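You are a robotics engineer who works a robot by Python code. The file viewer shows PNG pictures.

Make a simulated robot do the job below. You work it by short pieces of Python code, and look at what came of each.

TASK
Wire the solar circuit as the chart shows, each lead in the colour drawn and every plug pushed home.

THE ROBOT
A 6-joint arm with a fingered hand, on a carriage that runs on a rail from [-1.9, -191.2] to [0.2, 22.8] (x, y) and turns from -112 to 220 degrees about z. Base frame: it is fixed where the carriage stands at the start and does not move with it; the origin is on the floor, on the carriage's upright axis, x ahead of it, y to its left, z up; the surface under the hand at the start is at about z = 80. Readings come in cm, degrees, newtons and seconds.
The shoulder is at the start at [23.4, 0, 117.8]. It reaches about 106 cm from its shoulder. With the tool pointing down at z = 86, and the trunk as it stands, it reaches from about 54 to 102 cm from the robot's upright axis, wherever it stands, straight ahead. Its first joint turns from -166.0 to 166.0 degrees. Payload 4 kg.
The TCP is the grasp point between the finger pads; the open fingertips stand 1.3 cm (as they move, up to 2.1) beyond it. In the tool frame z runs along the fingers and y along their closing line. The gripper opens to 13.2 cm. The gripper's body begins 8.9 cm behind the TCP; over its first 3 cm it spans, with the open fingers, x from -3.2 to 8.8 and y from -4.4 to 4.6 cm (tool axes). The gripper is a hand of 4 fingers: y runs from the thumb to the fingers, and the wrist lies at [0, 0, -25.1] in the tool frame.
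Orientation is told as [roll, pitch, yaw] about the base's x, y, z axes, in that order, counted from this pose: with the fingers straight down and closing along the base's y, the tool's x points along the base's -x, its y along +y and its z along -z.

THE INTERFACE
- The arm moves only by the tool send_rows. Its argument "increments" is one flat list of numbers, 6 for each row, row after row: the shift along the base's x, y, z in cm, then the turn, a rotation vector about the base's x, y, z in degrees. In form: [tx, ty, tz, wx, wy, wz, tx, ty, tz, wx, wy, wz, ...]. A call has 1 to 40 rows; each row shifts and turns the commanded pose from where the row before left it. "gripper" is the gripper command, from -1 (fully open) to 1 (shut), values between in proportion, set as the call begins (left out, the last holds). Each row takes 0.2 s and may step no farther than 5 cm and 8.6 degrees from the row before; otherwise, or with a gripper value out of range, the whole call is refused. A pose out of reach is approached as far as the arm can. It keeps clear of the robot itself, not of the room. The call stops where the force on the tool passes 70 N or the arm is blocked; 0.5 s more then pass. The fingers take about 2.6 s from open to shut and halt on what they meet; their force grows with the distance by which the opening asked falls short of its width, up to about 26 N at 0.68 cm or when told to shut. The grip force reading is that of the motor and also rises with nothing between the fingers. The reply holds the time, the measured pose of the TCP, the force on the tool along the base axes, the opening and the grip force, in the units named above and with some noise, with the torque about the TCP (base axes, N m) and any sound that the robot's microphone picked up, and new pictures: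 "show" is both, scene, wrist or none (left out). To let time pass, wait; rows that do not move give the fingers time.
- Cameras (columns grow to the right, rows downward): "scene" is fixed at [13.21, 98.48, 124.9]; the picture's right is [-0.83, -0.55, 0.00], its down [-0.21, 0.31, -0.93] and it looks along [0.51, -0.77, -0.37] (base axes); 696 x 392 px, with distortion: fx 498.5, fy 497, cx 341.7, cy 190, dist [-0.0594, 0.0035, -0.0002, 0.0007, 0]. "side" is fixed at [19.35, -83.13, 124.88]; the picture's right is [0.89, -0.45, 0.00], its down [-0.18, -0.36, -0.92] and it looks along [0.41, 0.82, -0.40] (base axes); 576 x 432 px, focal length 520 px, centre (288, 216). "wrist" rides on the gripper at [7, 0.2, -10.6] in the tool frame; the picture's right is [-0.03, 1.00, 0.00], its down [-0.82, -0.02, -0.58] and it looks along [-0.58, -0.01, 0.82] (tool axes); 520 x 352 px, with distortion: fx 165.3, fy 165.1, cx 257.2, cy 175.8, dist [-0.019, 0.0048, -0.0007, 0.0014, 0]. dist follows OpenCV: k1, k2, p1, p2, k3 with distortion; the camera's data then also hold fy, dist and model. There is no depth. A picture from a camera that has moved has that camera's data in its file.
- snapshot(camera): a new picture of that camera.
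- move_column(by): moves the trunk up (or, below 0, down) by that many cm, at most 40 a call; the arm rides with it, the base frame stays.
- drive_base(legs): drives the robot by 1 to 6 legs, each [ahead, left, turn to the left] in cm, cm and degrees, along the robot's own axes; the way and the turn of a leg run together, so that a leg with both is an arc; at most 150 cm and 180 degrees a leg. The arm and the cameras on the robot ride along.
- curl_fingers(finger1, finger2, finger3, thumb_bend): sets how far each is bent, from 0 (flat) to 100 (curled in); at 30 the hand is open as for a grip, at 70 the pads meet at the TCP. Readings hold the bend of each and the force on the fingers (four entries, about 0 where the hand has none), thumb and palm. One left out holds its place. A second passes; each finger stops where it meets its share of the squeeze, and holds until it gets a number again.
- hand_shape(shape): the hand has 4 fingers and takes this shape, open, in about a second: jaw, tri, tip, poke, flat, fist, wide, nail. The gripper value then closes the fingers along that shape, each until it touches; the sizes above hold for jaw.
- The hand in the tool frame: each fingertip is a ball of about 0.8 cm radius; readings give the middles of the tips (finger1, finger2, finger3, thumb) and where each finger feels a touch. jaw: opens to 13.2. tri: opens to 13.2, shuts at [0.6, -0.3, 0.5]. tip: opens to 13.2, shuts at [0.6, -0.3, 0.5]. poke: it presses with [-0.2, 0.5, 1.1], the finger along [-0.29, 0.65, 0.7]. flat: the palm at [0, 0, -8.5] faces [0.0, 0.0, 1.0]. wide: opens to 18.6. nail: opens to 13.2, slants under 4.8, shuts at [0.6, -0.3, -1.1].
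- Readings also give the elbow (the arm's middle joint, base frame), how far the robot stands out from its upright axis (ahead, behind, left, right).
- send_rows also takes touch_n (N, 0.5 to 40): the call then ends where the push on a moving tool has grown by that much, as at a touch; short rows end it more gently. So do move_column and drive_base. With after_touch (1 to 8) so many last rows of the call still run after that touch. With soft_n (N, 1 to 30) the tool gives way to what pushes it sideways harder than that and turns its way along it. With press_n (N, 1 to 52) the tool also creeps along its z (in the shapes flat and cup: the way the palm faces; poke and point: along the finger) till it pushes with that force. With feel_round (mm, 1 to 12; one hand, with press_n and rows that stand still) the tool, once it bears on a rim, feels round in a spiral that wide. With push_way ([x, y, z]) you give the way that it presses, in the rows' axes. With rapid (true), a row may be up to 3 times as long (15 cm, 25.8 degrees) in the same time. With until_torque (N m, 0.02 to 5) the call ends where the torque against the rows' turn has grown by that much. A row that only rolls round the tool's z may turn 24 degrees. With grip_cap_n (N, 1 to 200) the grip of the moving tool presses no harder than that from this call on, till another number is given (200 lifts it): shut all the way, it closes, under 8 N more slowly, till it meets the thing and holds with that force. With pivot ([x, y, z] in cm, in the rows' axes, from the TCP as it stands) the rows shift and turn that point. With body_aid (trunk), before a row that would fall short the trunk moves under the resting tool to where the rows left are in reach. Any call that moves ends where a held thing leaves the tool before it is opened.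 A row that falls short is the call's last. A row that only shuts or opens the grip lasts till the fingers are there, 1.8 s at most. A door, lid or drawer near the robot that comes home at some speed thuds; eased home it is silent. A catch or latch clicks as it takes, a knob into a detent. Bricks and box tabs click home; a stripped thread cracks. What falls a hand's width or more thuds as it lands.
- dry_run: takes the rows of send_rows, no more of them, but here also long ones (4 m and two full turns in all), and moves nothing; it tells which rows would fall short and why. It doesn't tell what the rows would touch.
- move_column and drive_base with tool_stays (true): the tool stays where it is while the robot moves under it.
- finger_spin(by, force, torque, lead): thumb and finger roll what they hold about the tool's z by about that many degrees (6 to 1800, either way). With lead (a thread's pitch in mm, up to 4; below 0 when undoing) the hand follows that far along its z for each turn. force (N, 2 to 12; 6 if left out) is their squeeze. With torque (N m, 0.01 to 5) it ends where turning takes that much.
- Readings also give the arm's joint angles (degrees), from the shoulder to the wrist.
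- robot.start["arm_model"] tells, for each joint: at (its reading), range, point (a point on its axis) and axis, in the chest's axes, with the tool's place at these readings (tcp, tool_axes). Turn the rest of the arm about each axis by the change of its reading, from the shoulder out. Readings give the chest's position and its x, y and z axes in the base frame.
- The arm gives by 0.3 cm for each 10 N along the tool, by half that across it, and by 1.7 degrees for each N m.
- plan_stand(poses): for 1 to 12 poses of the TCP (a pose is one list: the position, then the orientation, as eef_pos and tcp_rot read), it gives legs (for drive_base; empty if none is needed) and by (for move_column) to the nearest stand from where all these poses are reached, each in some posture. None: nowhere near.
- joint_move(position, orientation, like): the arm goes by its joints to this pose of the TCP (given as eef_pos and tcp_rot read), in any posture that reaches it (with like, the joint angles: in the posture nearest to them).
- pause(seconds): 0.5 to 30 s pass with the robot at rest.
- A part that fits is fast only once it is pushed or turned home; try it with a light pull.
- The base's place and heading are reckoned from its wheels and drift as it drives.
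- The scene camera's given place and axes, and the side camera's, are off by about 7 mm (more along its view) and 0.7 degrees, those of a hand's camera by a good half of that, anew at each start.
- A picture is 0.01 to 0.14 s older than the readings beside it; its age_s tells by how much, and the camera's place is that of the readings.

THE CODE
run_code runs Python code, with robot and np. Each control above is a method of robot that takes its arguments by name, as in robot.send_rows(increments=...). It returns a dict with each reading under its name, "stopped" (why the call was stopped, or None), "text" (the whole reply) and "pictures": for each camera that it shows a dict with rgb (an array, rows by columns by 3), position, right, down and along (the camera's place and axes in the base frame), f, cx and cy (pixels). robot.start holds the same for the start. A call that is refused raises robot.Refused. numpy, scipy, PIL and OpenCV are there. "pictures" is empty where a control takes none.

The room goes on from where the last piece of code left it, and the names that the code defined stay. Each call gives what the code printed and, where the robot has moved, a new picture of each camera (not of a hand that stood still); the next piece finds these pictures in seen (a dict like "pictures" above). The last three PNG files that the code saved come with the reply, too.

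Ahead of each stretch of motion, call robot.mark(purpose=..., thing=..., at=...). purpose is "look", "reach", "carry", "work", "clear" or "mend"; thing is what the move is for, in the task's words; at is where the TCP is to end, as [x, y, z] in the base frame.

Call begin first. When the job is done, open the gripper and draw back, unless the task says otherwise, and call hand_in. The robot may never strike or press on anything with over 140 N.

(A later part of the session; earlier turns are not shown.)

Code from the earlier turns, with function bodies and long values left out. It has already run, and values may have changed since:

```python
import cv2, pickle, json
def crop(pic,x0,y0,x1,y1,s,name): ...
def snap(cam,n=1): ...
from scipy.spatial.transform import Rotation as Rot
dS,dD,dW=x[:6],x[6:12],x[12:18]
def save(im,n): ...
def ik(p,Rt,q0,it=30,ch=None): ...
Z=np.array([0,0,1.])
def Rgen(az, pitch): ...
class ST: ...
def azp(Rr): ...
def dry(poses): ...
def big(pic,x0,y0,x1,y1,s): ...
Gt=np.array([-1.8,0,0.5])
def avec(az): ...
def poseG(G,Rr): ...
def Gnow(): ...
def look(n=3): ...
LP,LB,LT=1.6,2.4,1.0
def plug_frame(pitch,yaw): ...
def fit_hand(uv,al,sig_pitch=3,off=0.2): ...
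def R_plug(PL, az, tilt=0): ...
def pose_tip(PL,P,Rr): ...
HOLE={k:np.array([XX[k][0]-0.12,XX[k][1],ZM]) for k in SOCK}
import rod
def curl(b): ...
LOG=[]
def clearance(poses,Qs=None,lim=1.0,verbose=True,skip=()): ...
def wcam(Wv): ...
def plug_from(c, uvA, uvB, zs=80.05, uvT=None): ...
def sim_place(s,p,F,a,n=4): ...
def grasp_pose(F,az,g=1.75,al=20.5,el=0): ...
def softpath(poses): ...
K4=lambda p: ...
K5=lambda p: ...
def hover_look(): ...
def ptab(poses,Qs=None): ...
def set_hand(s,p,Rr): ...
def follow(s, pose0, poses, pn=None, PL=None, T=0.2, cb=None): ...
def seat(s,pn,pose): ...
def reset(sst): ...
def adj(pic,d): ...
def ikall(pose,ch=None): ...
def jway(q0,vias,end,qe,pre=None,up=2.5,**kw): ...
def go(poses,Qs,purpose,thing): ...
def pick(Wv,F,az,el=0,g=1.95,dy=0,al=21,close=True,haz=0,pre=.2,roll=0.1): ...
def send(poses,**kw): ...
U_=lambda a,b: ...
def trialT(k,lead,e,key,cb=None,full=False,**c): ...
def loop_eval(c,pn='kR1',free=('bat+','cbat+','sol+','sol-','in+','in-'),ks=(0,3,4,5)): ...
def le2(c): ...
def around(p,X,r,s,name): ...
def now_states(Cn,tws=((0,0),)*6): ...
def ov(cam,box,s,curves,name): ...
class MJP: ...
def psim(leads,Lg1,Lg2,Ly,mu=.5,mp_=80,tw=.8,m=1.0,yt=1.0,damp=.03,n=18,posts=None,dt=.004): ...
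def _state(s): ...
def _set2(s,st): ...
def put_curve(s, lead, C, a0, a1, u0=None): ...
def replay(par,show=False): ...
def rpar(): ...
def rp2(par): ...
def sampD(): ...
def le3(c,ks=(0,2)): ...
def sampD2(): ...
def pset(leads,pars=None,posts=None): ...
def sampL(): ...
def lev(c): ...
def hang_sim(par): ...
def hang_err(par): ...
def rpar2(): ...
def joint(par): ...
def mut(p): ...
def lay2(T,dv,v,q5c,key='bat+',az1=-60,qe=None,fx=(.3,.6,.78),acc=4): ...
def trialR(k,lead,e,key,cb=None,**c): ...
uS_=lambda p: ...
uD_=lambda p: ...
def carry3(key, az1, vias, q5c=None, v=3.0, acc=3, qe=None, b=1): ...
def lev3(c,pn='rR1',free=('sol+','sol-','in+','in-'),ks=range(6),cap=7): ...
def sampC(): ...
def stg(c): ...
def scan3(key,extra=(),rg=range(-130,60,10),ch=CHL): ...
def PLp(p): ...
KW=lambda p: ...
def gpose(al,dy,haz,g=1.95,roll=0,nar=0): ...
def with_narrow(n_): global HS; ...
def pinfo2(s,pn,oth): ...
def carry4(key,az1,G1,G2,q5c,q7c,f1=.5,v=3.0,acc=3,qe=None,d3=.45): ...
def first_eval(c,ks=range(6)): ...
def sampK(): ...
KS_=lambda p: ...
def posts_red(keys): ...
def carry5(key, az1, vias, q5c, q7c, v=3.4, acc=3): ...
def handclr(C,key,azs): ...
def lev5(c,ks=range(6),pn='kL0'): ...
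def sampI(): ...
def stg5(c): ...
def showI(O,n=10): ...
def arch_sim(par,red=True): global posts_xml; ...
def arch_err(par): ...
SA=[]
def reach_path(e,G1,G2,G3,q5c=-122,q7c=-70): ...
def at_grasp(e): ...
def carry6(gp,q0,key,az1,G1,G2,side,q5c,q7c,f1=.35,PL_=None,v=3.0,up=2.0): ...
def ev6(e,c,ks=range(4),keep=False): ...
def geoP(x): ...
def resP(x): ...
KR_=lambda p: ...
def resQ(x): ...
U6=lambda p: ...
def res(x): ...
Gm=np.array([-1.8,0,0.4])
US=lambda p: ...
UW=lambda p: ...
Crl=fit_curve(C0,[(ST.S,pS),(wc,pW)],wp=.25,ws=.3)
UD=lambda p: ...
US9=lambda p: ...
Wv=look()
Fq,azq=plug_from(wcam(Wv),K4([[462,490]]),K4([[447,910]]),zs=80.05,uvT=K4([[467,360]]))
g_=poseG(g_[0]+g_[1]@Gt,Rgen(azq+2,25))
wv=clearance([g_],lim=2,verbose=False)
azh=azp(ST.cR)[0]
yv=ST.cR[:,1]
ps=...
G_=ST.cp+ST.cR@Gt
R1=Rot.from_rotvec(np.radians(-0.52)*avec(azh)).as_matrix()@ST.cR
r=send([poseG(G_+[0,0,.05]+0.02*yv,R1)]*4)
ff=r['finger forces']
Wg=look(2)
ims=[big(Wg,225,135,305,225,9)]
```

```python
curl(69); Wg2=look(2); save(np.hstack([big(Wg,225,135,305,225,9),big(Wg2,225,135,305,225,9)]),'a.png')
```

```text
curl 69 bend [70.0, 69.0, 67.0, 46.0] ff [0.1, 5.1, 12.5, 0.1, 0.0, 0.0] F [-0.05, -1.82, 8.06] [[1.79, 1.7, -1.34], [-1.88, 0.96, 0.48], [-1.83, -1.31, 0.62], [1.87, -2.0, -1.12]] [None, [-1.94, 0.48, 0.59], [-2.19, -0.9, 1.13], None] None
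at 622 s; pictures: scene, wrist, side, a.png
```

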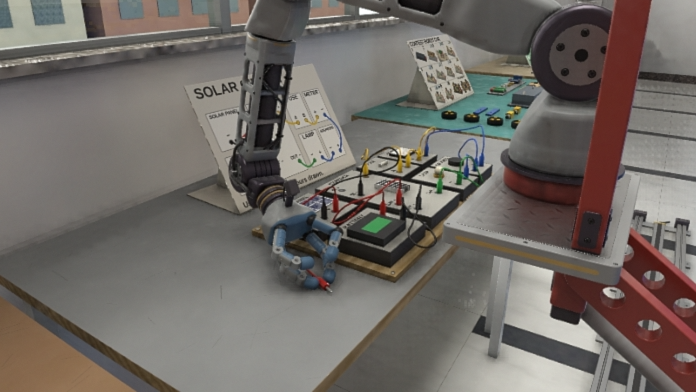

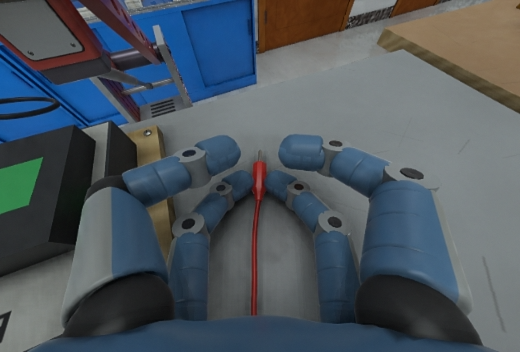

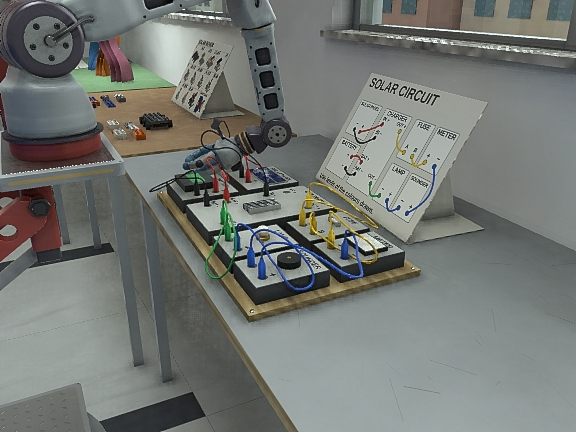

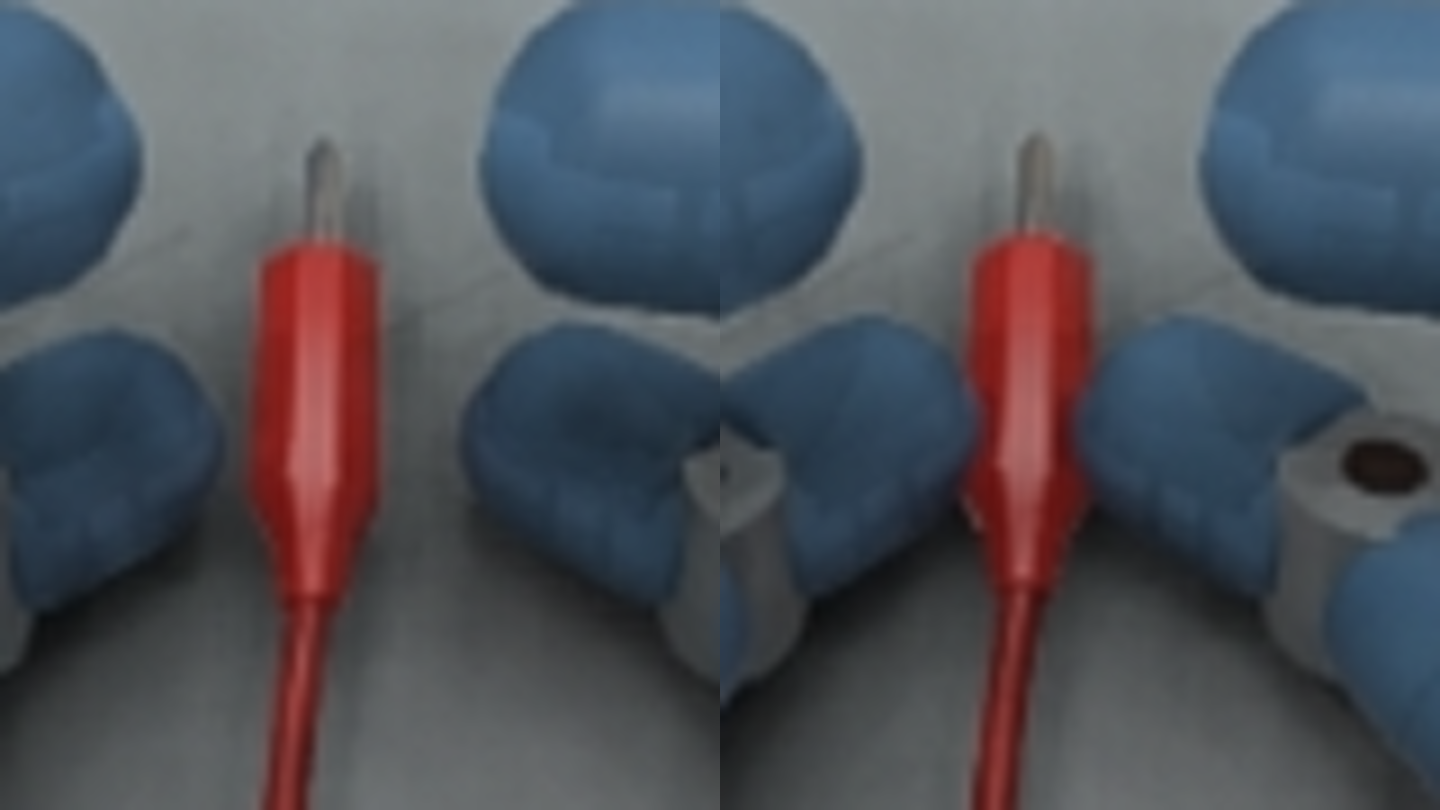

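```python
save(np.vstack([big(Wv,60,110,300,300,4),big(Wg2,60,110,300,300,4)]),'a.png')
ST.D=adj(snap('side',4),dD); ST.S=adj(snap('scene',4),dS)
crop(ST.S,260,200,370,310,9,'b.png')
print(LOG[-1]['text']); print([(l['time'],l['bend'][3],l['fingertips'][3]) for l in LOG[-30:] if 'bend' in l])
```

```text
time: 621.9
eef_pos: [54.09, 42.62, 82.75]
tcp_rot: [-0.6, 65.0, -22.9]
contact_force: [-0.9, 0.3, 7.5]
mean force: [-0.05, -1.82, 8.06]
torque: [-0.06, 0.07, -0.02]
width: 2.29
grip_force: 8.4
shape: fingers
bend: [70.0, 69.0, 67.0, 46.0]
finger forces: [0.1, 5.1, 12.5, 0.1, 0.0, 0.0]
fingertips: [[1.79, 1.7, -1.34], [-1.88, 0.96, 0.48], [-1.83, -1.31, 0.62], [1.87, -2.0, -1.12]]
touch: [-, [-1.94, 0.48, 0.59], [-2.19, -0.9, 1.13], -]
joint angles: [-12.3, 68.6, 0.0, 99.3, -147.6, -75.1, 97.4]
elbow: [63.43, 31.35, 129.39]
trunk travel left (down, up): [-49.1, 13.7]
robot x, y, heading: [0.49, 22.33, 0.3]
stands out: [81.3, 30.0, 25.4, 236.7]
chest position: [23.7, 22.47, 117.56]
chest axes: [[1.0, 0.0059, 0.0002], [-0.0059, 1.0, 0.0], [-0.0002, 0.0, 1.0]]
[(556.8, 51.0, [1.87, -2.0, -1.12]), (561.4, 51.0, [1.87, -2.0, -1.12]), (564.8, 51.0, [1.87, -2.0, -1.12]), (566.1, 52.0, [1.87, -2.0, -1.12]), (568.3, 52.0, [1.87, -2.0, -1.12]), (569.4, 51.0, [1.87, -2.0, -1.12]), (571.5, 51.0, [1.87, -2.0, -1.12]), (575.0, 52.0, [1.87, -2.0, -1.12]), (576.0, 96.0, [1.87, -2.0, -1.12]), (576.9, 52.0, [1.87, -2.0, -1.12]), (580.4, 52.0, [1.87, -2.0, -1.12]), (584.4, 52.0, [1.87, -2.0, -1.12]), (587.0, 51.0, [1.87, -2.0, -1.12]), (590.4, 51.0, [1.87, -2.0, -1.12]), (593.8, 51.0, [1.87, -2.0, -1.12]), (594.8, 51.0, [1.87, -2.0, -1.12]), (598.8, 51.0, [1.87, -2.0, -1.12]), (600.7, 51.0, [1.87, -2.0, -1.12]), (601.8, 52.0, [1.87, -2.0, -1.12]), (602.7, 52.0, [1.87, -2.0, -1.12]), (603.6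, 52.0, [1.87, -2.0, -1.12]), (604.7, 97.0, [1.87, -2.0, -1.12]), (606.4, 50.0, [1.87, -2.0, -1.12]), (607.3, 50.0, [1.87, -2.0, -1.12]), (608.4, 52.0, [1.87, -2.0, -1.12]), (613.5, 52.0, [1.87, -2.0, -1.12]), (617.2, 52.0, [1.87, -2.0, -1.12]), (619.2, 50.0, [1.87, -2.0, -1.12]), (620.5, 46.0, [1.87, -2.0, -1.12]), (621.9, 46.0, [1.87, -2.0, -1.12])]
at 622 s; pictures: a.png, b.png
```

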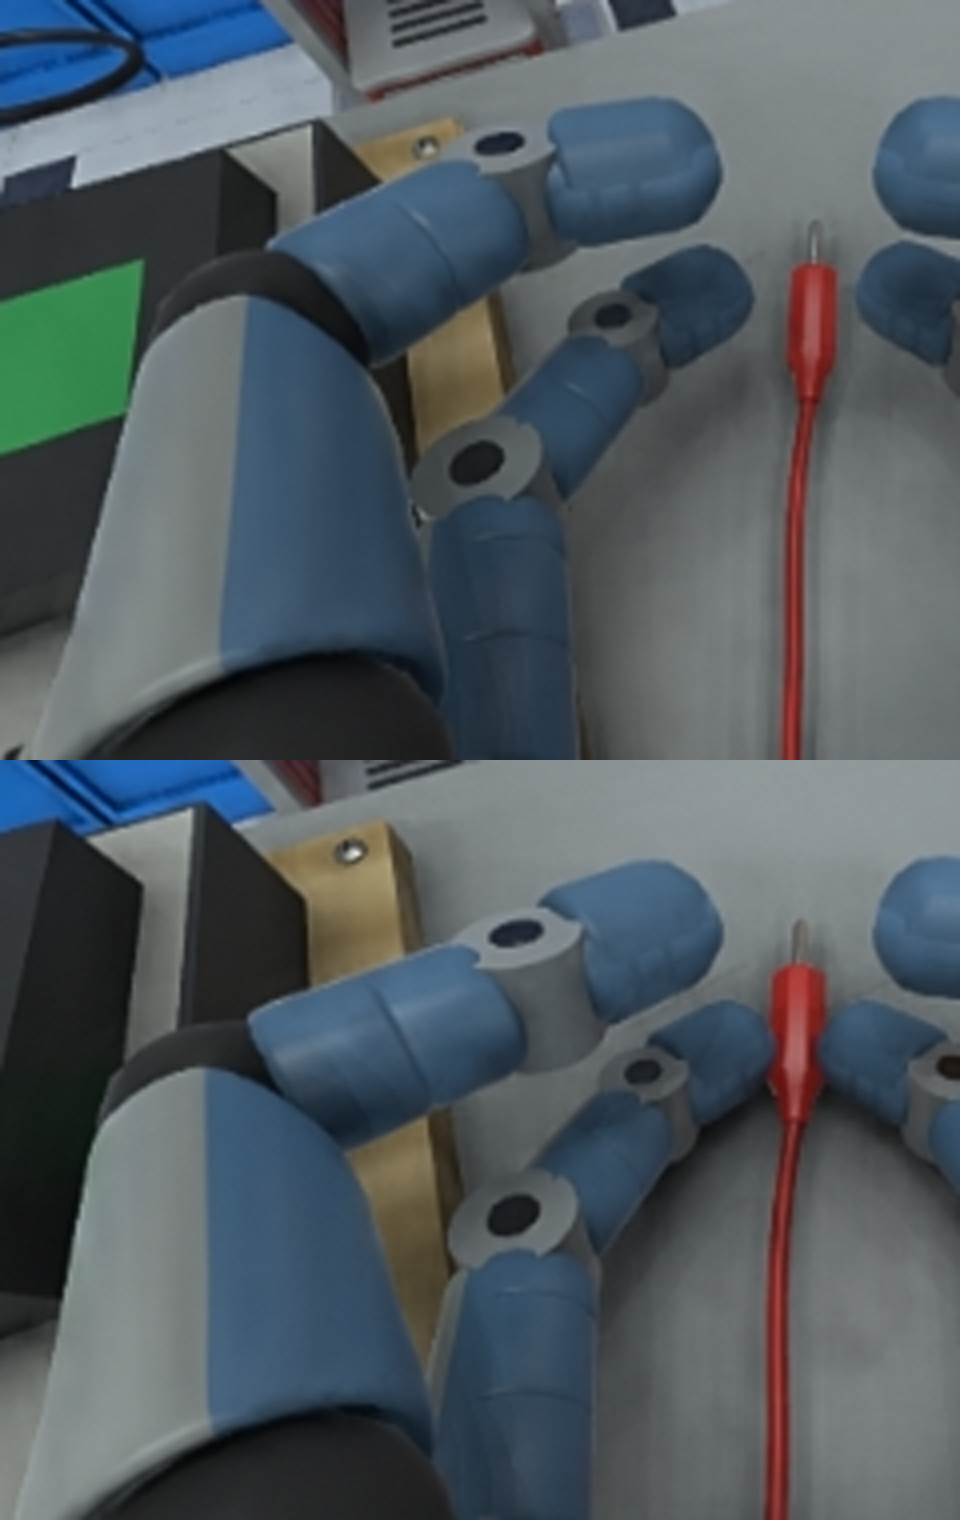

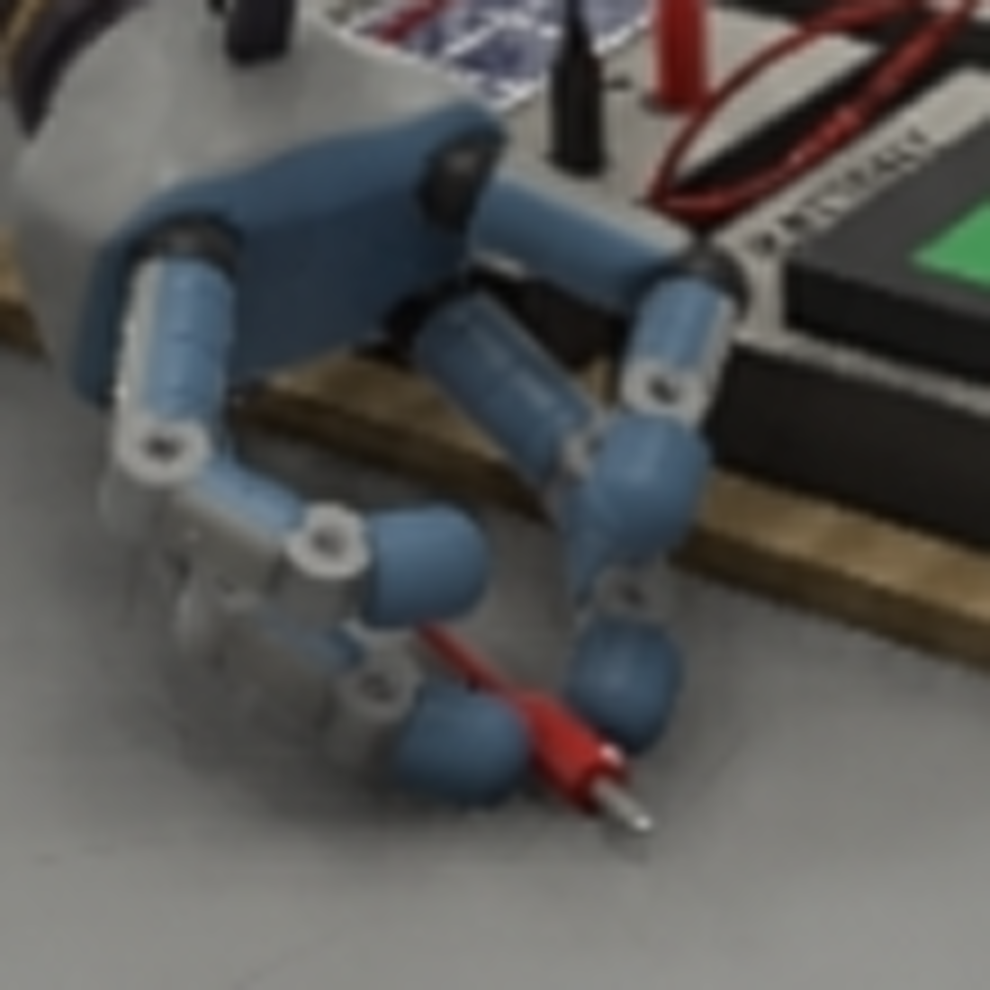

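```python
PLg=fit_hand(K5([[1037,132],[1035,235],[np.nan,np.nan],[1023,592]]),25)
pit=np.degrees(np.arctan2(PLg['a'][0],PLg['a'][2])); yaw=np.degrees(np.arcsin(PLg['a'][1]))
a,u=plug_frame(pit+2,yaw); g=(PLg['F']-Gm)@PLg['a']
Fh=Gm+g*a-0.2*u; Fh[1]=PLg['F'][1]; PL=dict(F=Fh,a=a,u=u,tip=Fh+LP*a); print(PL)
gp=(ST.cp.copy(),ST.cR.copy()); q_now=ik(*gp,ST.q,ch=ST.chest)[0]
SF=[]
for sst in SA:
    s=reset(sst); set_hand(s,[0,0,200],np.eye(3))
    put_curve(s,'rL',Crl,-Z,avec(156)); s.hold('rL0'); s.hold('rL1')
    sim_place(s,'rL0',HOLE['sol+'],-Z,n=1); sim_place(s,'rL1',gp[0]+gp[1]@PL['F'],gp[1]@PL['a'],n=1); s.wait(.6)
    set_hand(s,*gp); s.wait(.2); SF.append((s,s.state())); print(s.curve('rL')[::3].round(0).tolist())
def carry7(az1,vias,up=2.2,v=3.2):
    end=pose_tip(PL,HOLE['in+']+[0,0,1.0],R_plug(PL,az1)); qe=ikall(end)[1]; w0=q_now[3:]
    vs=[(G,w0+(qe[3:]-w0)*np.array(f)) for G,f in vias]
    ps,Qs=jway(q_now,vs,end,qe,pre=(gp[0]+[0,0,2.2],gp[1]),v=v,w=8.2,acc=3,up=up); ps[-1]=end; return ps,Qs
ps,Qs=carry7(-62,[([58.5,41.5,88.5],(.1,.2,.15)),([68,35,93],(.4,.55,.5)),([70.5,22,93],(.8,.9,.85))])
ptab(ps,Qs); clearance(ps,Qs,lim=2); softpath(ps)
```

```text
F [-1.08 -0.13  2.41] pitch 25.2 yaw 2.2 g 2.12 tip [-0.4  -0.07  3.86] res [ 0.53  0.16 -0.6  -0.2   0.2   0.1   0.04  0.05]
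{'F': array([-1.01, -0.13,  2.38]), 'a': array([0.46, 0.04, 0.89]), 'u': array([ 0.89,  0.  , -0.46]), 'tip': array([-0.28, -0.07,  3.8 ])}
[[63.0, 25.0, 83.0], [64.0, 27.0, 90.0], [66.0, 31.0, 88.0], [71.0, 34.0, 84.0], [70.0, 37.0, 81.0], [63.0, 39.0, 80.0], [58.0, 41.0, 81.0]]
[[63.0, 25.0, 83.0], [64.0, 27.0, 90.0], [66.0, 31.0, 88.0], [71.0, 34.0, 84.0], [70.0, 37.0, 81.0], [63.0, 39.0, 80.0], [58.0, 41.0, 81.0]]
[[63.0, 25.0, 83.0], [64.0, 27.0, 90.0], [66.0, 31.0, 88.0], [71.0, 33.0, 84.0], [70.0, 37.0, 81.0], [64.0, 39.0, 80.0], [58.0, 41.0, 81.0]]
[[63.0, 25.0, 83.0], [64.0, 27.0, 90.0], [66.0, 31.0, 87.0], [71.0, 34.0, 84.0], [69.0, 37.0, 81.0], [63.0, 39.0, 80.0], [58.0, 41.0, 81.0]]
0 [54.67 42.34 81.85] [158.  26.] roll 1 [ -12.   67.  100. -148.  -75.   96.]
1 [55.36 42.24 83.69] [160.  27.] roll 5 [ -12.   64.  102. -148.  -74.   93.]
2 [56.48 42.03 85.44] [163.  30.] roll 12 [ -11.   60.  104. -148.  -73.   86.]
3 [57.56 41.74 86.85] [167.  34.] roll 18 [ -11.   58.  105. -148.  -71.   79.]
4 [58.66 41.29 88.03] [171.  37.] roll 24 [ -10.   55.  106. -149.  -70.   72.]
5 [59.82 40.64 88.93] [177.  41.] roll 30 [  -8.   53.  107. -149.  -69.   64.]
6 [61.05 39.85 89.62] [-176.   46.] roll 34 [  -7.   52.  107. -149.  -67.   57.]
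7 [62.29 39.01 90.23] [-168.   52.] roll 38 [  -6.   50.  107. -149.  -66.   49.]
8 [63.53 38.15 90.82] [-159.   61.] roll 40 [  -4.   49.  107. -150.  -65.   41.]
9 [64.76 37.3  91.41] [-149.   71.] roll 41 [  -3.   48.  107. -150.  -64.   33.]
10 [65.97 36.43 91.98] [-139.   83.] roll 41 [  -2.   47.  107. -150.  -62.   26.]
11 [67.09 35.42 92.5 ] [-129.   93.] roll 39 [  -1.   46.  107. -150.  -61.   18.]
12 [67.98 34.07 92.85] [-120.  102.] roll 36 [   1.   46.  107. -151.  -60.   10.]
13 [68.56 32.26 92.99] [-111.  108.] roll 33 [   3.   45.  107. -151.  -59.    1.]
14 [68.98 30.26 93.01] [-103.  112.] roll 28 [   5.   45.  107. -152.  -57.   -9.]
15 [69.36 28.25 93.01] [-96. 115.] roll 24 [   7.   44.  107. -152.  -56.  -18.]
16 [69.74 26.26 93.01] [-90. 117.] roll 18 [   9.   44.  107. -152.  -54.  -27.]
17 [70.08 24.25 92.98] [-84. 117.] roll 13 [  11.   44.  107. -153.  -53.  -36.]
18 [70.24 21.98 92.81] [-78. 117.] roll 8 [  14.   44.  107. -153.  -52.  -45.]
19 [69.83 19.07 92.23] [-71. 117.] roll 4 [  17.   44.  107. -154.  -51.  -55.]
20 [69.02 16.14 91.25] [-65. 117.] roll -0 [  20.   45.  107. -155.  -51.  -64.]
21 [68.57 14.75 89.78] [-63. 117.] roll -2 [  22.   47.  106. -155.  -50.  -70.]
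22 [68.44 14.42 88.8 ] [-62. 117.] roll -2 [  22.   48.  106. -155.  -49.  -71.]
close: [(('dist', 'table'), (0.94, 0)), (('tip', 'table'), (1.01, 0)), (('mid', 'table'), (1.72, 0)), (('palm', 'box1'), (1.93, 0))]
soft [3, 4, 4, 4, 5, 4, 3, 2, 2, 2, 2, 3, 4, 3, 3, 3, 2, 3, 4, 3, 3, 3, 3]
at 622 s; pictures: none, as the robot has not moved
```

```python
import matplotlib; matplotlib.use('Agg')
```

```text
Traceback (most recent call last):
  File "code406", line 2, in <module>
    import matplotlib; matplotlib.use('Agg')
    ^^^^^^^^^^^^^^^^^
ModuleNotFoundError: No module named 'matplotlib'
at 622 s; pictures: none, as the robot has not moved
```

```python
def evF(ps):
    out=[]
    for sst in SF:
        s=reset(sst); tr=[]; follow(s,gp,ps,'rL1',cb=lambda s_: tr.append(s_.curve('rL').copy())); s.wait(.4); C1=s.curve('rL').copy()
        seat(s,'rL1',ps[-1]); C2=s.curve('rL').copy(); out.append((tr,C1,C2))
    return out
def drawF(out,name='a.png'):
    im=np.full((700,1400,3),255,np.uint8); T1=lambda P:np.c_[(50-P[:,1])*15,(85-P[:,0])*15].astype(np.int32); T2=lambda P:np.c_[700+(50-P[:,1])*15,(110-P[:,2])*15].astype(np.int32)
    for b in rod.BOXES[:4]:
        for T in (T1,T2): q=T(np.array(b,float).T); cv2.rectangle(im,tuple(map(int,q[0])),tuple(map(int,q[1])),(180,180,180),1)
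    for k,h in HOLE.items(): cv2.circle(im,tuple(map(int,T1(h[None])[0])),7,(0,0,0),1)
    for tr,C1,C2 in out:
        for T in (T1,T2):
            cv2.polylines(im,[T(C1)],False,(255,150,0),1,cv2.LINE_AA); cv2.polylines(im,[T(C2)],False,(220,0,0),2,cv2.LINE_AA)
    for C in out[0][0][::3]:
        for T in (T1,T2): cv2.polylines(im,[T(C)],False,(120,160,255),1,cv2.LINE_AA)
    save(im,name)
o=evF(ps); drawF(o)
for tr,C1,C2 in o: print(round(np.linalg.norm(C1[:-4,:2]-HOLE['in+'][:2],axis=1).min(),1),C1[-6:].round(1).tolist())
```

```text
3.0 [[71.6, 18.5, 96.1], [70.4, 17.0, 95.2], [69.3, 15.7, 94.0], [68.6, 14.8, 92.3], [68.6, 14.6, 90.2], [68.5, 14.7, 85.2]]
3.1 [[71.8, 18.6, 95.8], [70.5, 17.0, 95.1], [69.4, 15.7, 94.0], [68.6, 14.8, 92.3], [68.6, 14.6, 90.2], [68.5, 14.7, 85.2]]
1.6 [[70.8, 16.7, 97.6], [69.8, 15.7, 96.1], [69.0, 15.0, 94.3], [68.5, 14.6, 92.3], [68.6, 14.6, 90.2], [68.5, 14.7, 85.2]]
3.7 [[72.6, 18.7, 94.4], [71.2, 17.2, 94.3], [69.8, 15.8, 93.7], [68.6, 14.8, 92.3], [68.6, 14.6, 90.2], [68.5, 14.7, 85.2]]
at 622 s; pictures: a.png
```

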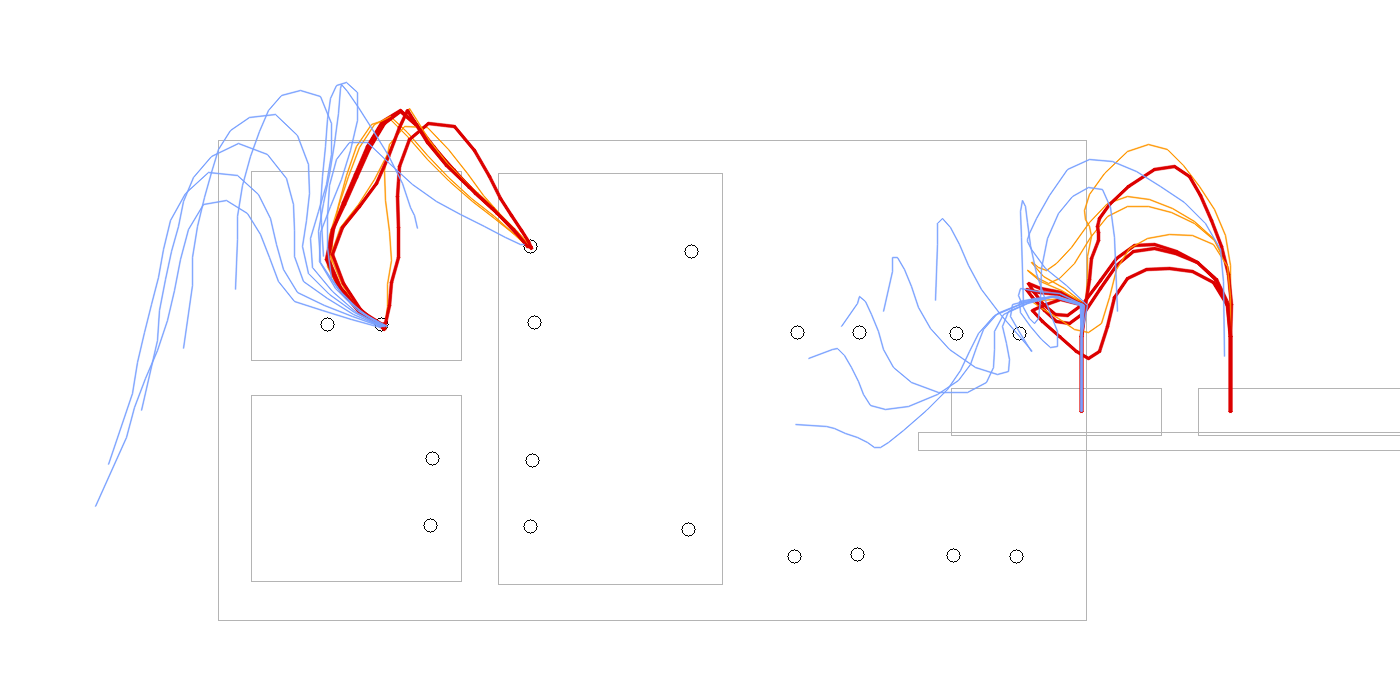

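```python
robot.mark(purpose='carry',thing='red plug to CHARGER IN+',at=[float(v) for v in ps[-1][0]])
rd=dry(ps)
if 'every row' in rd['text']:
    r=send(ps[:1]); ff=r['finger forces']; print(ff,r['fingertips'],r.get('touch'))
    if not r['stopped'] and 2.5<max(ff[1:3])<6.3:
        r=send([(ps[0][0]*.55+ps[1][0]*.45,ps[0][1])]+ps[1:]); POSES_R2=[gp]+ps
        Wh=hover_look(); print(Gnow(),azp(ST.R))
        oD=around(ST.D,HOLE['in+']+[0,0,6],70,7.5,'b.png'); oS=around(ST.S,HOLE['in+']+[0,6,5],90,6,'c.png')
    else:
        print('PAUSED'); crop(look(),220,110,305,220,11,'a.png')
```

```text
dry: every row is in reach
fingertips at the last pose, as now bent (base frame): [[68.7, 10.1, 88.6], [67.5, 14.0, 88.7], [69.5, 15.2, 88.6], [72.0, 12.0, 88.6]]
t 622.5 stop None pos [54.34, 42.67, 83.63] rot [1.7, 64.2, -20.2] F [-0.8, -0.6, 0.8] w 2.33 g 7.1 ff [0.0, 7.2, 7.2, 0.1, 0.0, 0.0] q [-12.3, 67.2, 0.0, 100.1, -147.7, -74.8, 96.6]
   err [-0.    0.24 -0.06] [-0.34  0.09  0.07]
[0.0, 7.2, 7.2, 0.1, 0.0, 0.0] [[1.79, 1.7, -1.34], [-1.88, 0.96, 0.48], [-1.86, -1.22, 0.58], [1.87, -2.0, -1.12]] [None, [-1.9, 0.43, 0.52], [-1.81, -0.79, 0.54], None]
PAUSED
at 623 s; pictures: scene, wrist, side, a.png
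```

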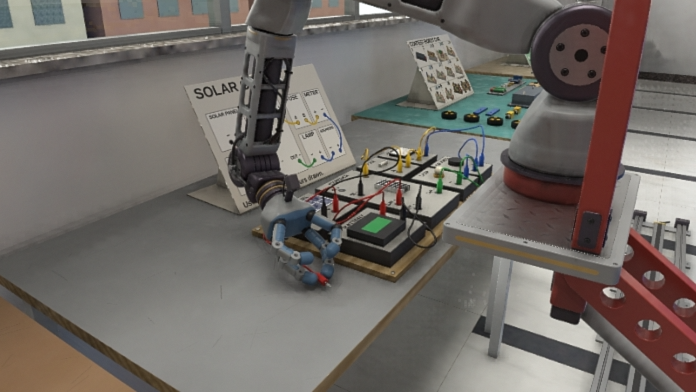

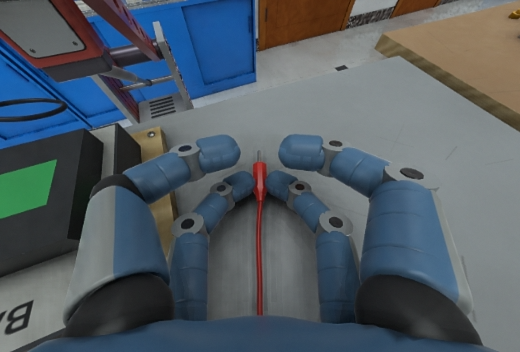

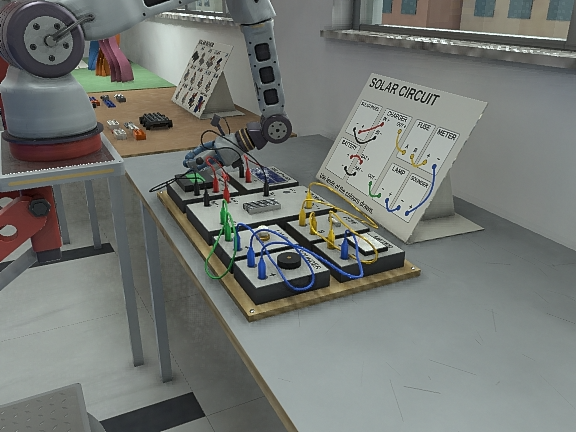

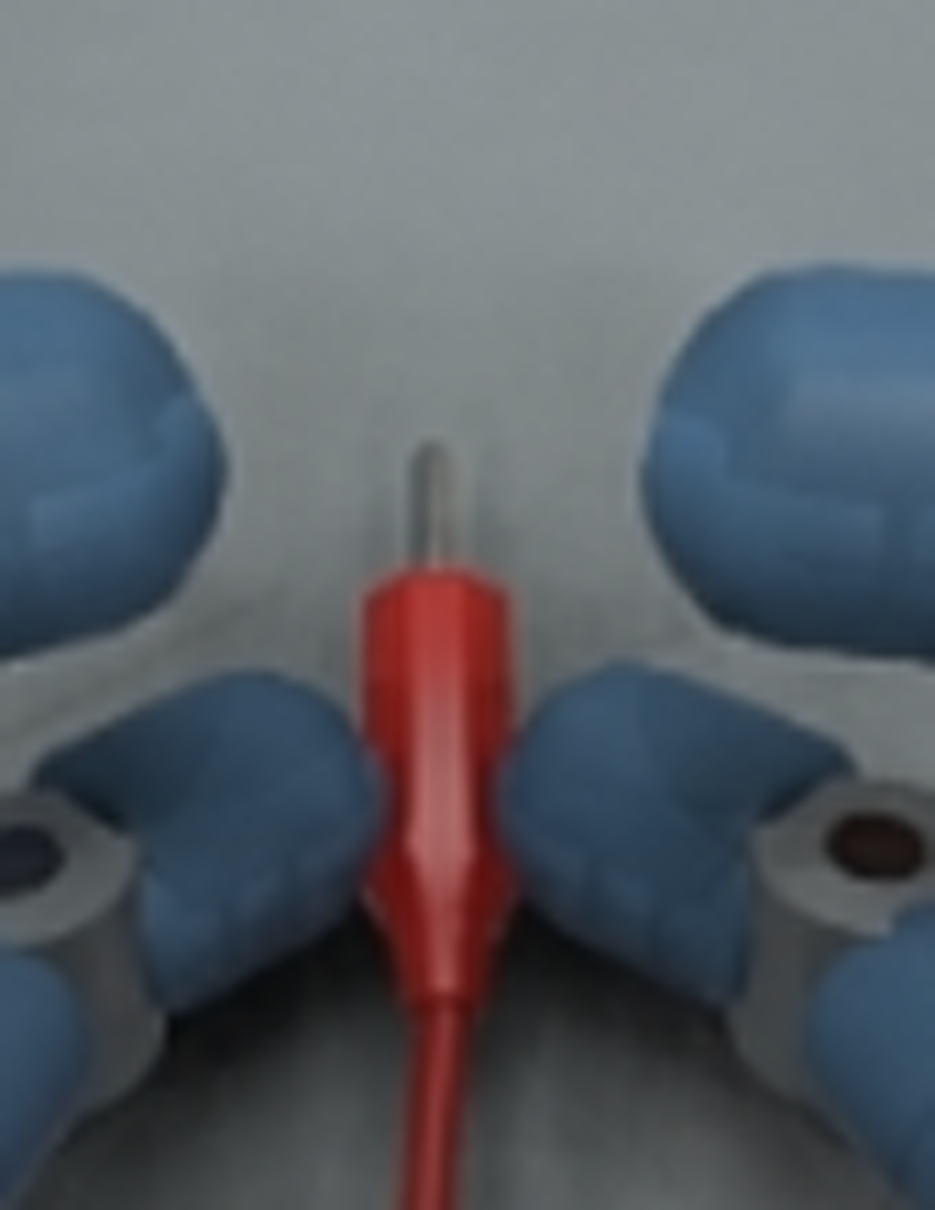

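```python
Wa=look(2); curl(68); Wb=look(2); save(np.hstack([big(Wa,225,135,305,225,9),big(Wb,225,135,305,225,9)]),'a.png')
```

```text
curl 68 bend [70.0, 67.0, 68.0, 51.0] ff [0.0, 1.8, 1.9, 0.0, 0.1, 0.0] F [-0.09, -0.05, -0.09] [[1.79, 1.7, -1.34], [-1.77, 1.24, 0.46], [-1.8, -1.12, 0.53], [1.87, -2.0, -1.12]] [None, [-1.96, 0.79, 0.47], [-1.94, -0.48, 0.49], None] None
at 624 s; pictures: scene, wrist, side, a.png
```

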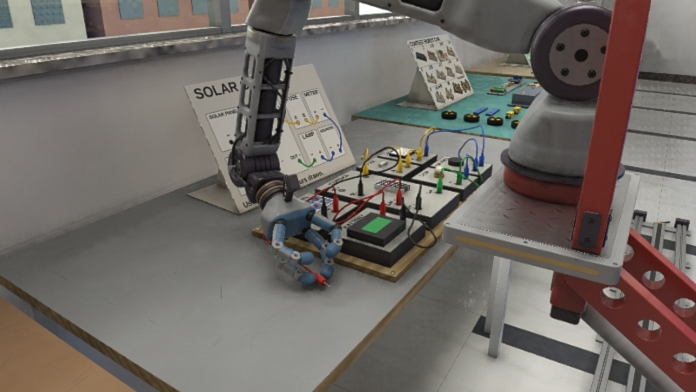

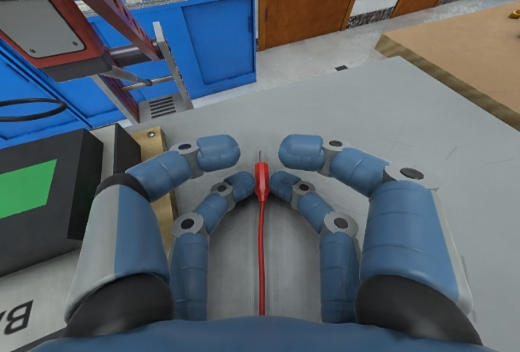

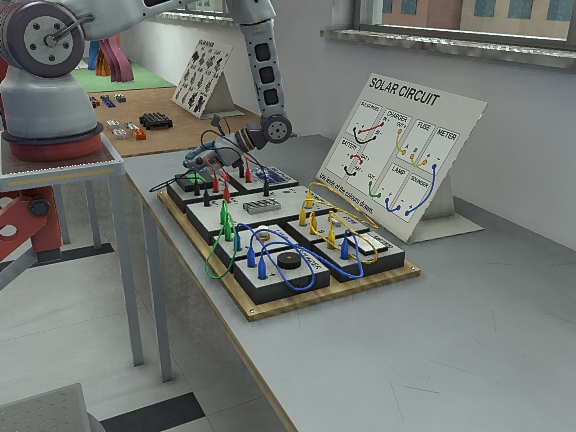

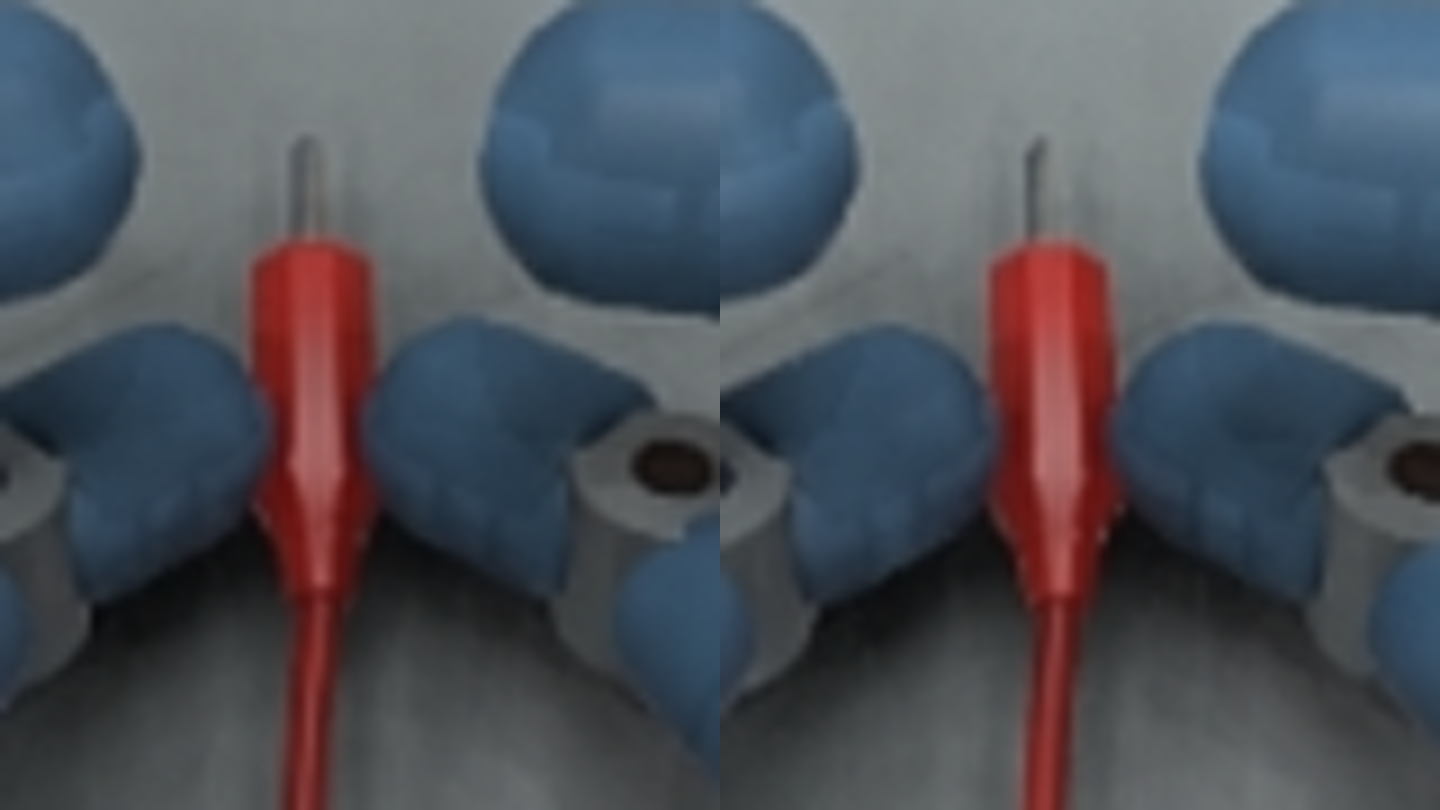

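```python
r=curl(68.28); ff=r['finger forces']
if 3.0<max(ff[1:3])<5.8:
    Wb=look(2); save(big(Wb,225,135,305,225,9),'b.png')
    PLg=fit_hand(K5([[1043,135],[1048,240],[np.nan,np.nan],[1058,600]]),25)
    pit=np.degrees(np.arctan2(PLg['a'][0],PLg['a'][2])); yaw=np.degrees(np.arcsin(PLg['a'][1]))
    a,u=plug_frame(pit+1,yaw*.5); g=(PLg['F']-Gm)@PLg['a']
    Fh=Gm+g*a-0.2*u; Fh[1]=PLg['F'][1]; PL=dict(F=Fh,a=a,u=u,tip=Fh+LP*a)
    gp0=gp; gp=(ST.cp-[0,0,0.8],ST.cR.copy()); q_now=ik(ST.cp,ST.cR,ST.q,ch=ST.chest)[0]
    ps,Qs=carry7(-62,[([58.5,41.5,88.5],(.1,.2,.15)),([68,35,93],(.4,.55,.5)),([70.5,22,93],(.8,.9,.85))]); gp=gp0
    wv=clearance(ps,Qs,lim=2); softpath(ps); print(len(ps),Qs[-1].round(0),np.abs(Qs[:,3]).max())
    if min([v[0] for v in wv.values()]+[2])>0.8 and np.abs(Qs[:,3]).max()<162:
        r=go(ps,Qs,'carry','red plug to CHARGER IN+'); POSES_R2=[gp]+ps
        Wh=hover_look(); print(Gnow(),azp(ST.R))
        oD=around(ST.D,HOLE['in+']+[0,0,6],70,7.5,'b.png'); oS=around(ST.S,HOLE['in+']+[0,6,5],90,6,'c.png')
```

```text
curl 68.28 bend [70.0, 69.0, 66.0, 46.0] ff [0.0, 3.0, 2.9, 0.0, 0.0, 0.0] F [-0.08, 0.06, -0.15] [[1.79, 1.7, -1.34], [-1.78, 0.97, 0.54], [-1.79, -1.35, 0.44], [1.87, -2.0, -1.12]] [None, [-1.91, 0.42, 0.42], [-1.93, -0.83, 0.48], None] None
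at 625 s; pictures: scene, wrist, side
```

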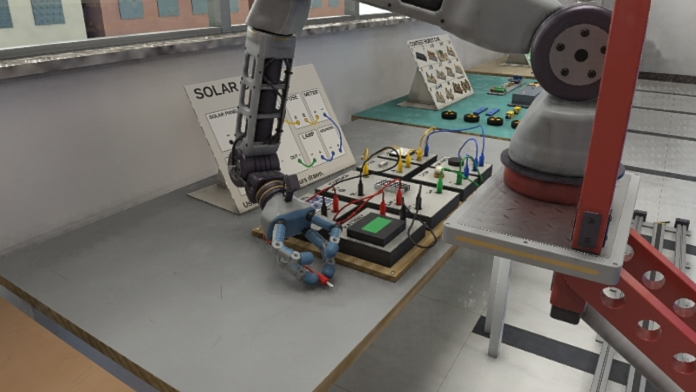

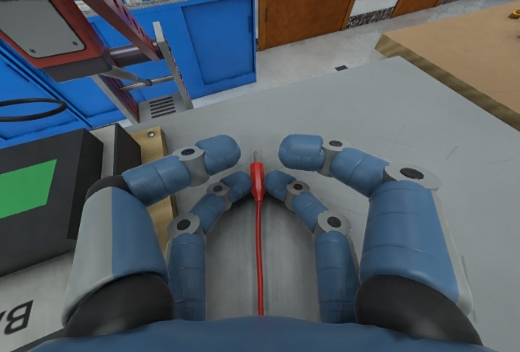

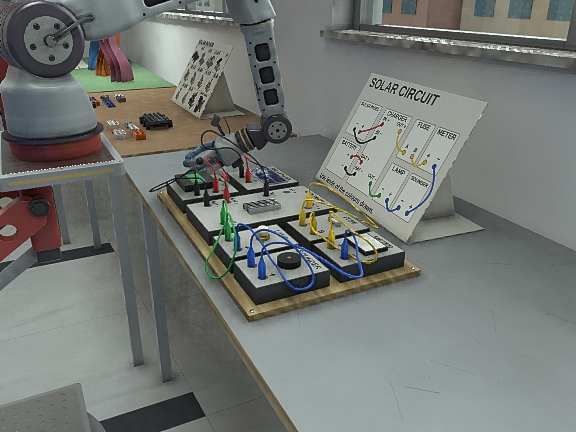

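```python
Wc_=look(2); save(np.hstack([big(Wb,225,135,305,225,9),big(Wc_,225,135,305,225,9)]),'a.png')
print([(l['time'],l['bend'],l['finger forces'][1:3],l['fingertips'][1][1],l['fingertips'][2][1]) for l in LOG[-45:] if 'bend' in l and l['finger forces'][1]>2])
```

```text
[(542.6, [70.0, 67.0, 70.0, 52.0], [5.6, 3.3], 1.45, -1.03), (547.4, [70.0, 67.0, 70.0, 52.0], [3.1, 3.1], 1.45, -1.03), (549.0, [70.0, 67.0, 70.0, 52.0], [3.3, 3.5], 1.45, -1.03), (550.0, [70.0, 67.0, 70.0, 52.0], [3.2, 3.7], 1.45, -0.95), (553.1, [70.0, 69.0, 69.0, 95.0], [7.2, 7.9], 0.91, -0.94), (554.6, [70.0, 69.0, 69.0, 51.0], [14.1, 12.8], 1.0, -1.01), (555.5, [70.0, 69.0, 69.0, 51.0], [3.7, 3.8], 1.03, -0.96), (566.1, [70.0, 72.0, 65.0, 52.0], [9.3, 14.0], 0.59, -1.67), (576.9, [70.0, 69.0, 69.0, 52.0], [8.4, 8.2], 1.13, -1.08), (587.0, [70.0, 63.0, 64.0, 51.0], [3.0, 0.1], 1.96, -1.68), (593.8, [70.0, 64.0, 65.0, 51.0], [2.2, 3.7], 1.81, -1.59), (594.8, [70.0, 68.0, 69.0, 51.0], [5.5, 7.2], 1.2, -1.06), (598.8, [70.0, 68.0, 69.0, 51.0], [4.1, 4.0], 1.2, -1.06), (600.7, [70.0, 68.0, 69.0, 51.0], [4.8, 4.4], 1.2, -1.06), (601.8, [70.0, 68.0, 69.0, 52.0], [5.7, 4.9], 1.2, -1.12), (604.7, [70.0, 69.0, 69.0, 97.0], [8.8, 7.8], 0.96, -0.95), (606.4, [70.0, 68.0, 69.0, 50.0], [12.8, 10.2], 1.16, -0.86), (607.3, [70.0, 69.0, 70.0, 50.0], [4.6, 3.0], 0.91, -0.75), (619.2, [70.0, 64.0, 64.0, 50.0], [7.5, 0.1], 1.72, -1.76), (621.9, [70.0, 69.0, 67.0, 46.0], [5.1, 12.5], 0.96, -1.31), (622.5, [70.0, 69.0, 67.0, 97.0], [7.2, 7.2], 0.96, -1.22), (624.8, [70.0, 69.0, 66.0, 46.0], [3.0, 2.9], 0.97, -1.35)]
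at 625 s; pictures: a.png
```

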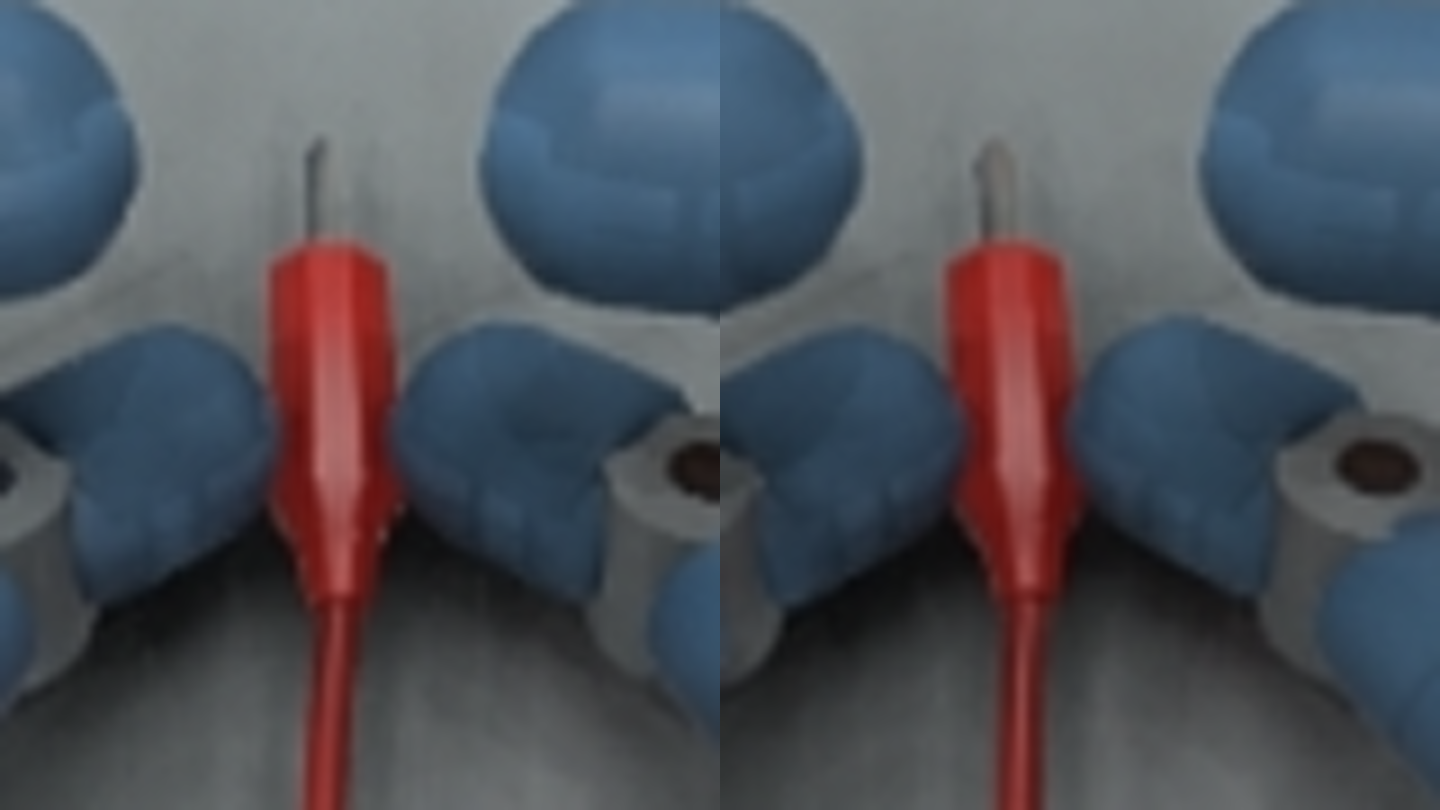

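```python
PLg=fit_hand(K5([[996,137],[1005,240],[np.nan,np.nan],[1027,600]]),25)
pit=np.degrees(np.arctan2(PLg['a'][0],PLg['a'][2])); yaw=np.degrees(np.arcsin(PLg['a'][1]))
a,u=plug_frame(pit+1,yaw*.5); g=(PLg['F']-Gm)@PLg['a']
Fh=Gm+g*a-0.2*u; Fh[1]=PLg['F'][1]*.7; PL=dict(F=Fh,a=a,u=u,tip=Fh+LP*a)
gp0=gp; gp=(ST.cp-[0,0,0.8],ST.cR.copy()); q_now=ik(ST.cp,ST.cR,ST.q,ch=ST.chest)[0]
ps,Qs=carry7(-63,[([58.5,41.5,88.5],(.1,.2,.15)),([68,35,93],(.4,.55,.5)),([70.5,22,93],(.8,.9,.85))],v=3.0); gp=gp0
wv=clearance(ps,Qs,lim=2); softpath(ps); print(len(ps),Qs[-1].round(0),np.abs(Qs[:,3]).max())
if min([v[0] for v in wv.values()]+[2])>0.8 and np.abs(Qs[:,3]).max()<162:
    r=go(ps,Qs,'carry','red plug to CHARGER IN+'); POSES_R2=[gp]+ps
    Wh=hover_look(); print(Gnow(),azp(ST.R),r['fingertips'])
    oD=around(ST.D,HOLE['in+']+[0,0,6],70,7.5,'b.png'); oS=around(ST.S,HOLE['in+']+[0,6,5],90,6,'c.png')
```

```text
F [-1.09 -0.4   2.35] pitch 25.5 yaw -2.9 g 2.08 tip [-0.4  -0.48  3.79] res [ 0.38 -0.04 -0.42  0.1   0.14 -0.07 -0.04  0.17]
close: [(('dist', 'table'), (1.81, 0)), (('tip', 'table'), (1.9, 0))]
soft [4, 4, 4, 4, 5, 4, 2, 2, 2, 2, 3, 4, 4, 3, 3, 2, 3, 4, 3, 3, 3, 3]
22 [  21.   48.  105. -158.  -50.  -65.] 158.37657086916795
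dry: every row is in reach
fingertips at the last pose, as now bent (base frame): [[68.6, 10.1, 88.7], [67.5, 14.0, 88.7], [69.6, 15.1, 88.6], [71.9, 11.9, 88.4]]
t 629.6 stop None pos [69.12, 12.99, 88.4] rot [1.8, -26.3, 116.0] F [0.3, -0.2, -0.5] w 2.34 g 2.7 ff [0.0, 2.9, 2.9, 0.0, 0.0, 0.0] q [20.8, 48.3, 0.0, 105.5, -158.3, -49.2, -64.5]
   err [-0.12  0.22 -0.02] [-0.26  0.05 -0.2 ]
[68.3  14.63 88.75] (np.float64(-63.202260929152494), np.float64(116.32026474230665)) [[1.79, 1.7, -1.34], [-1.78, 0.97, 0.54], [-1.79, -1.35, 0.44], [1.87, -2.0, -1.12]]
at 630 s; pictures: scene, wrist, side, a.png, b.png, c.png
```

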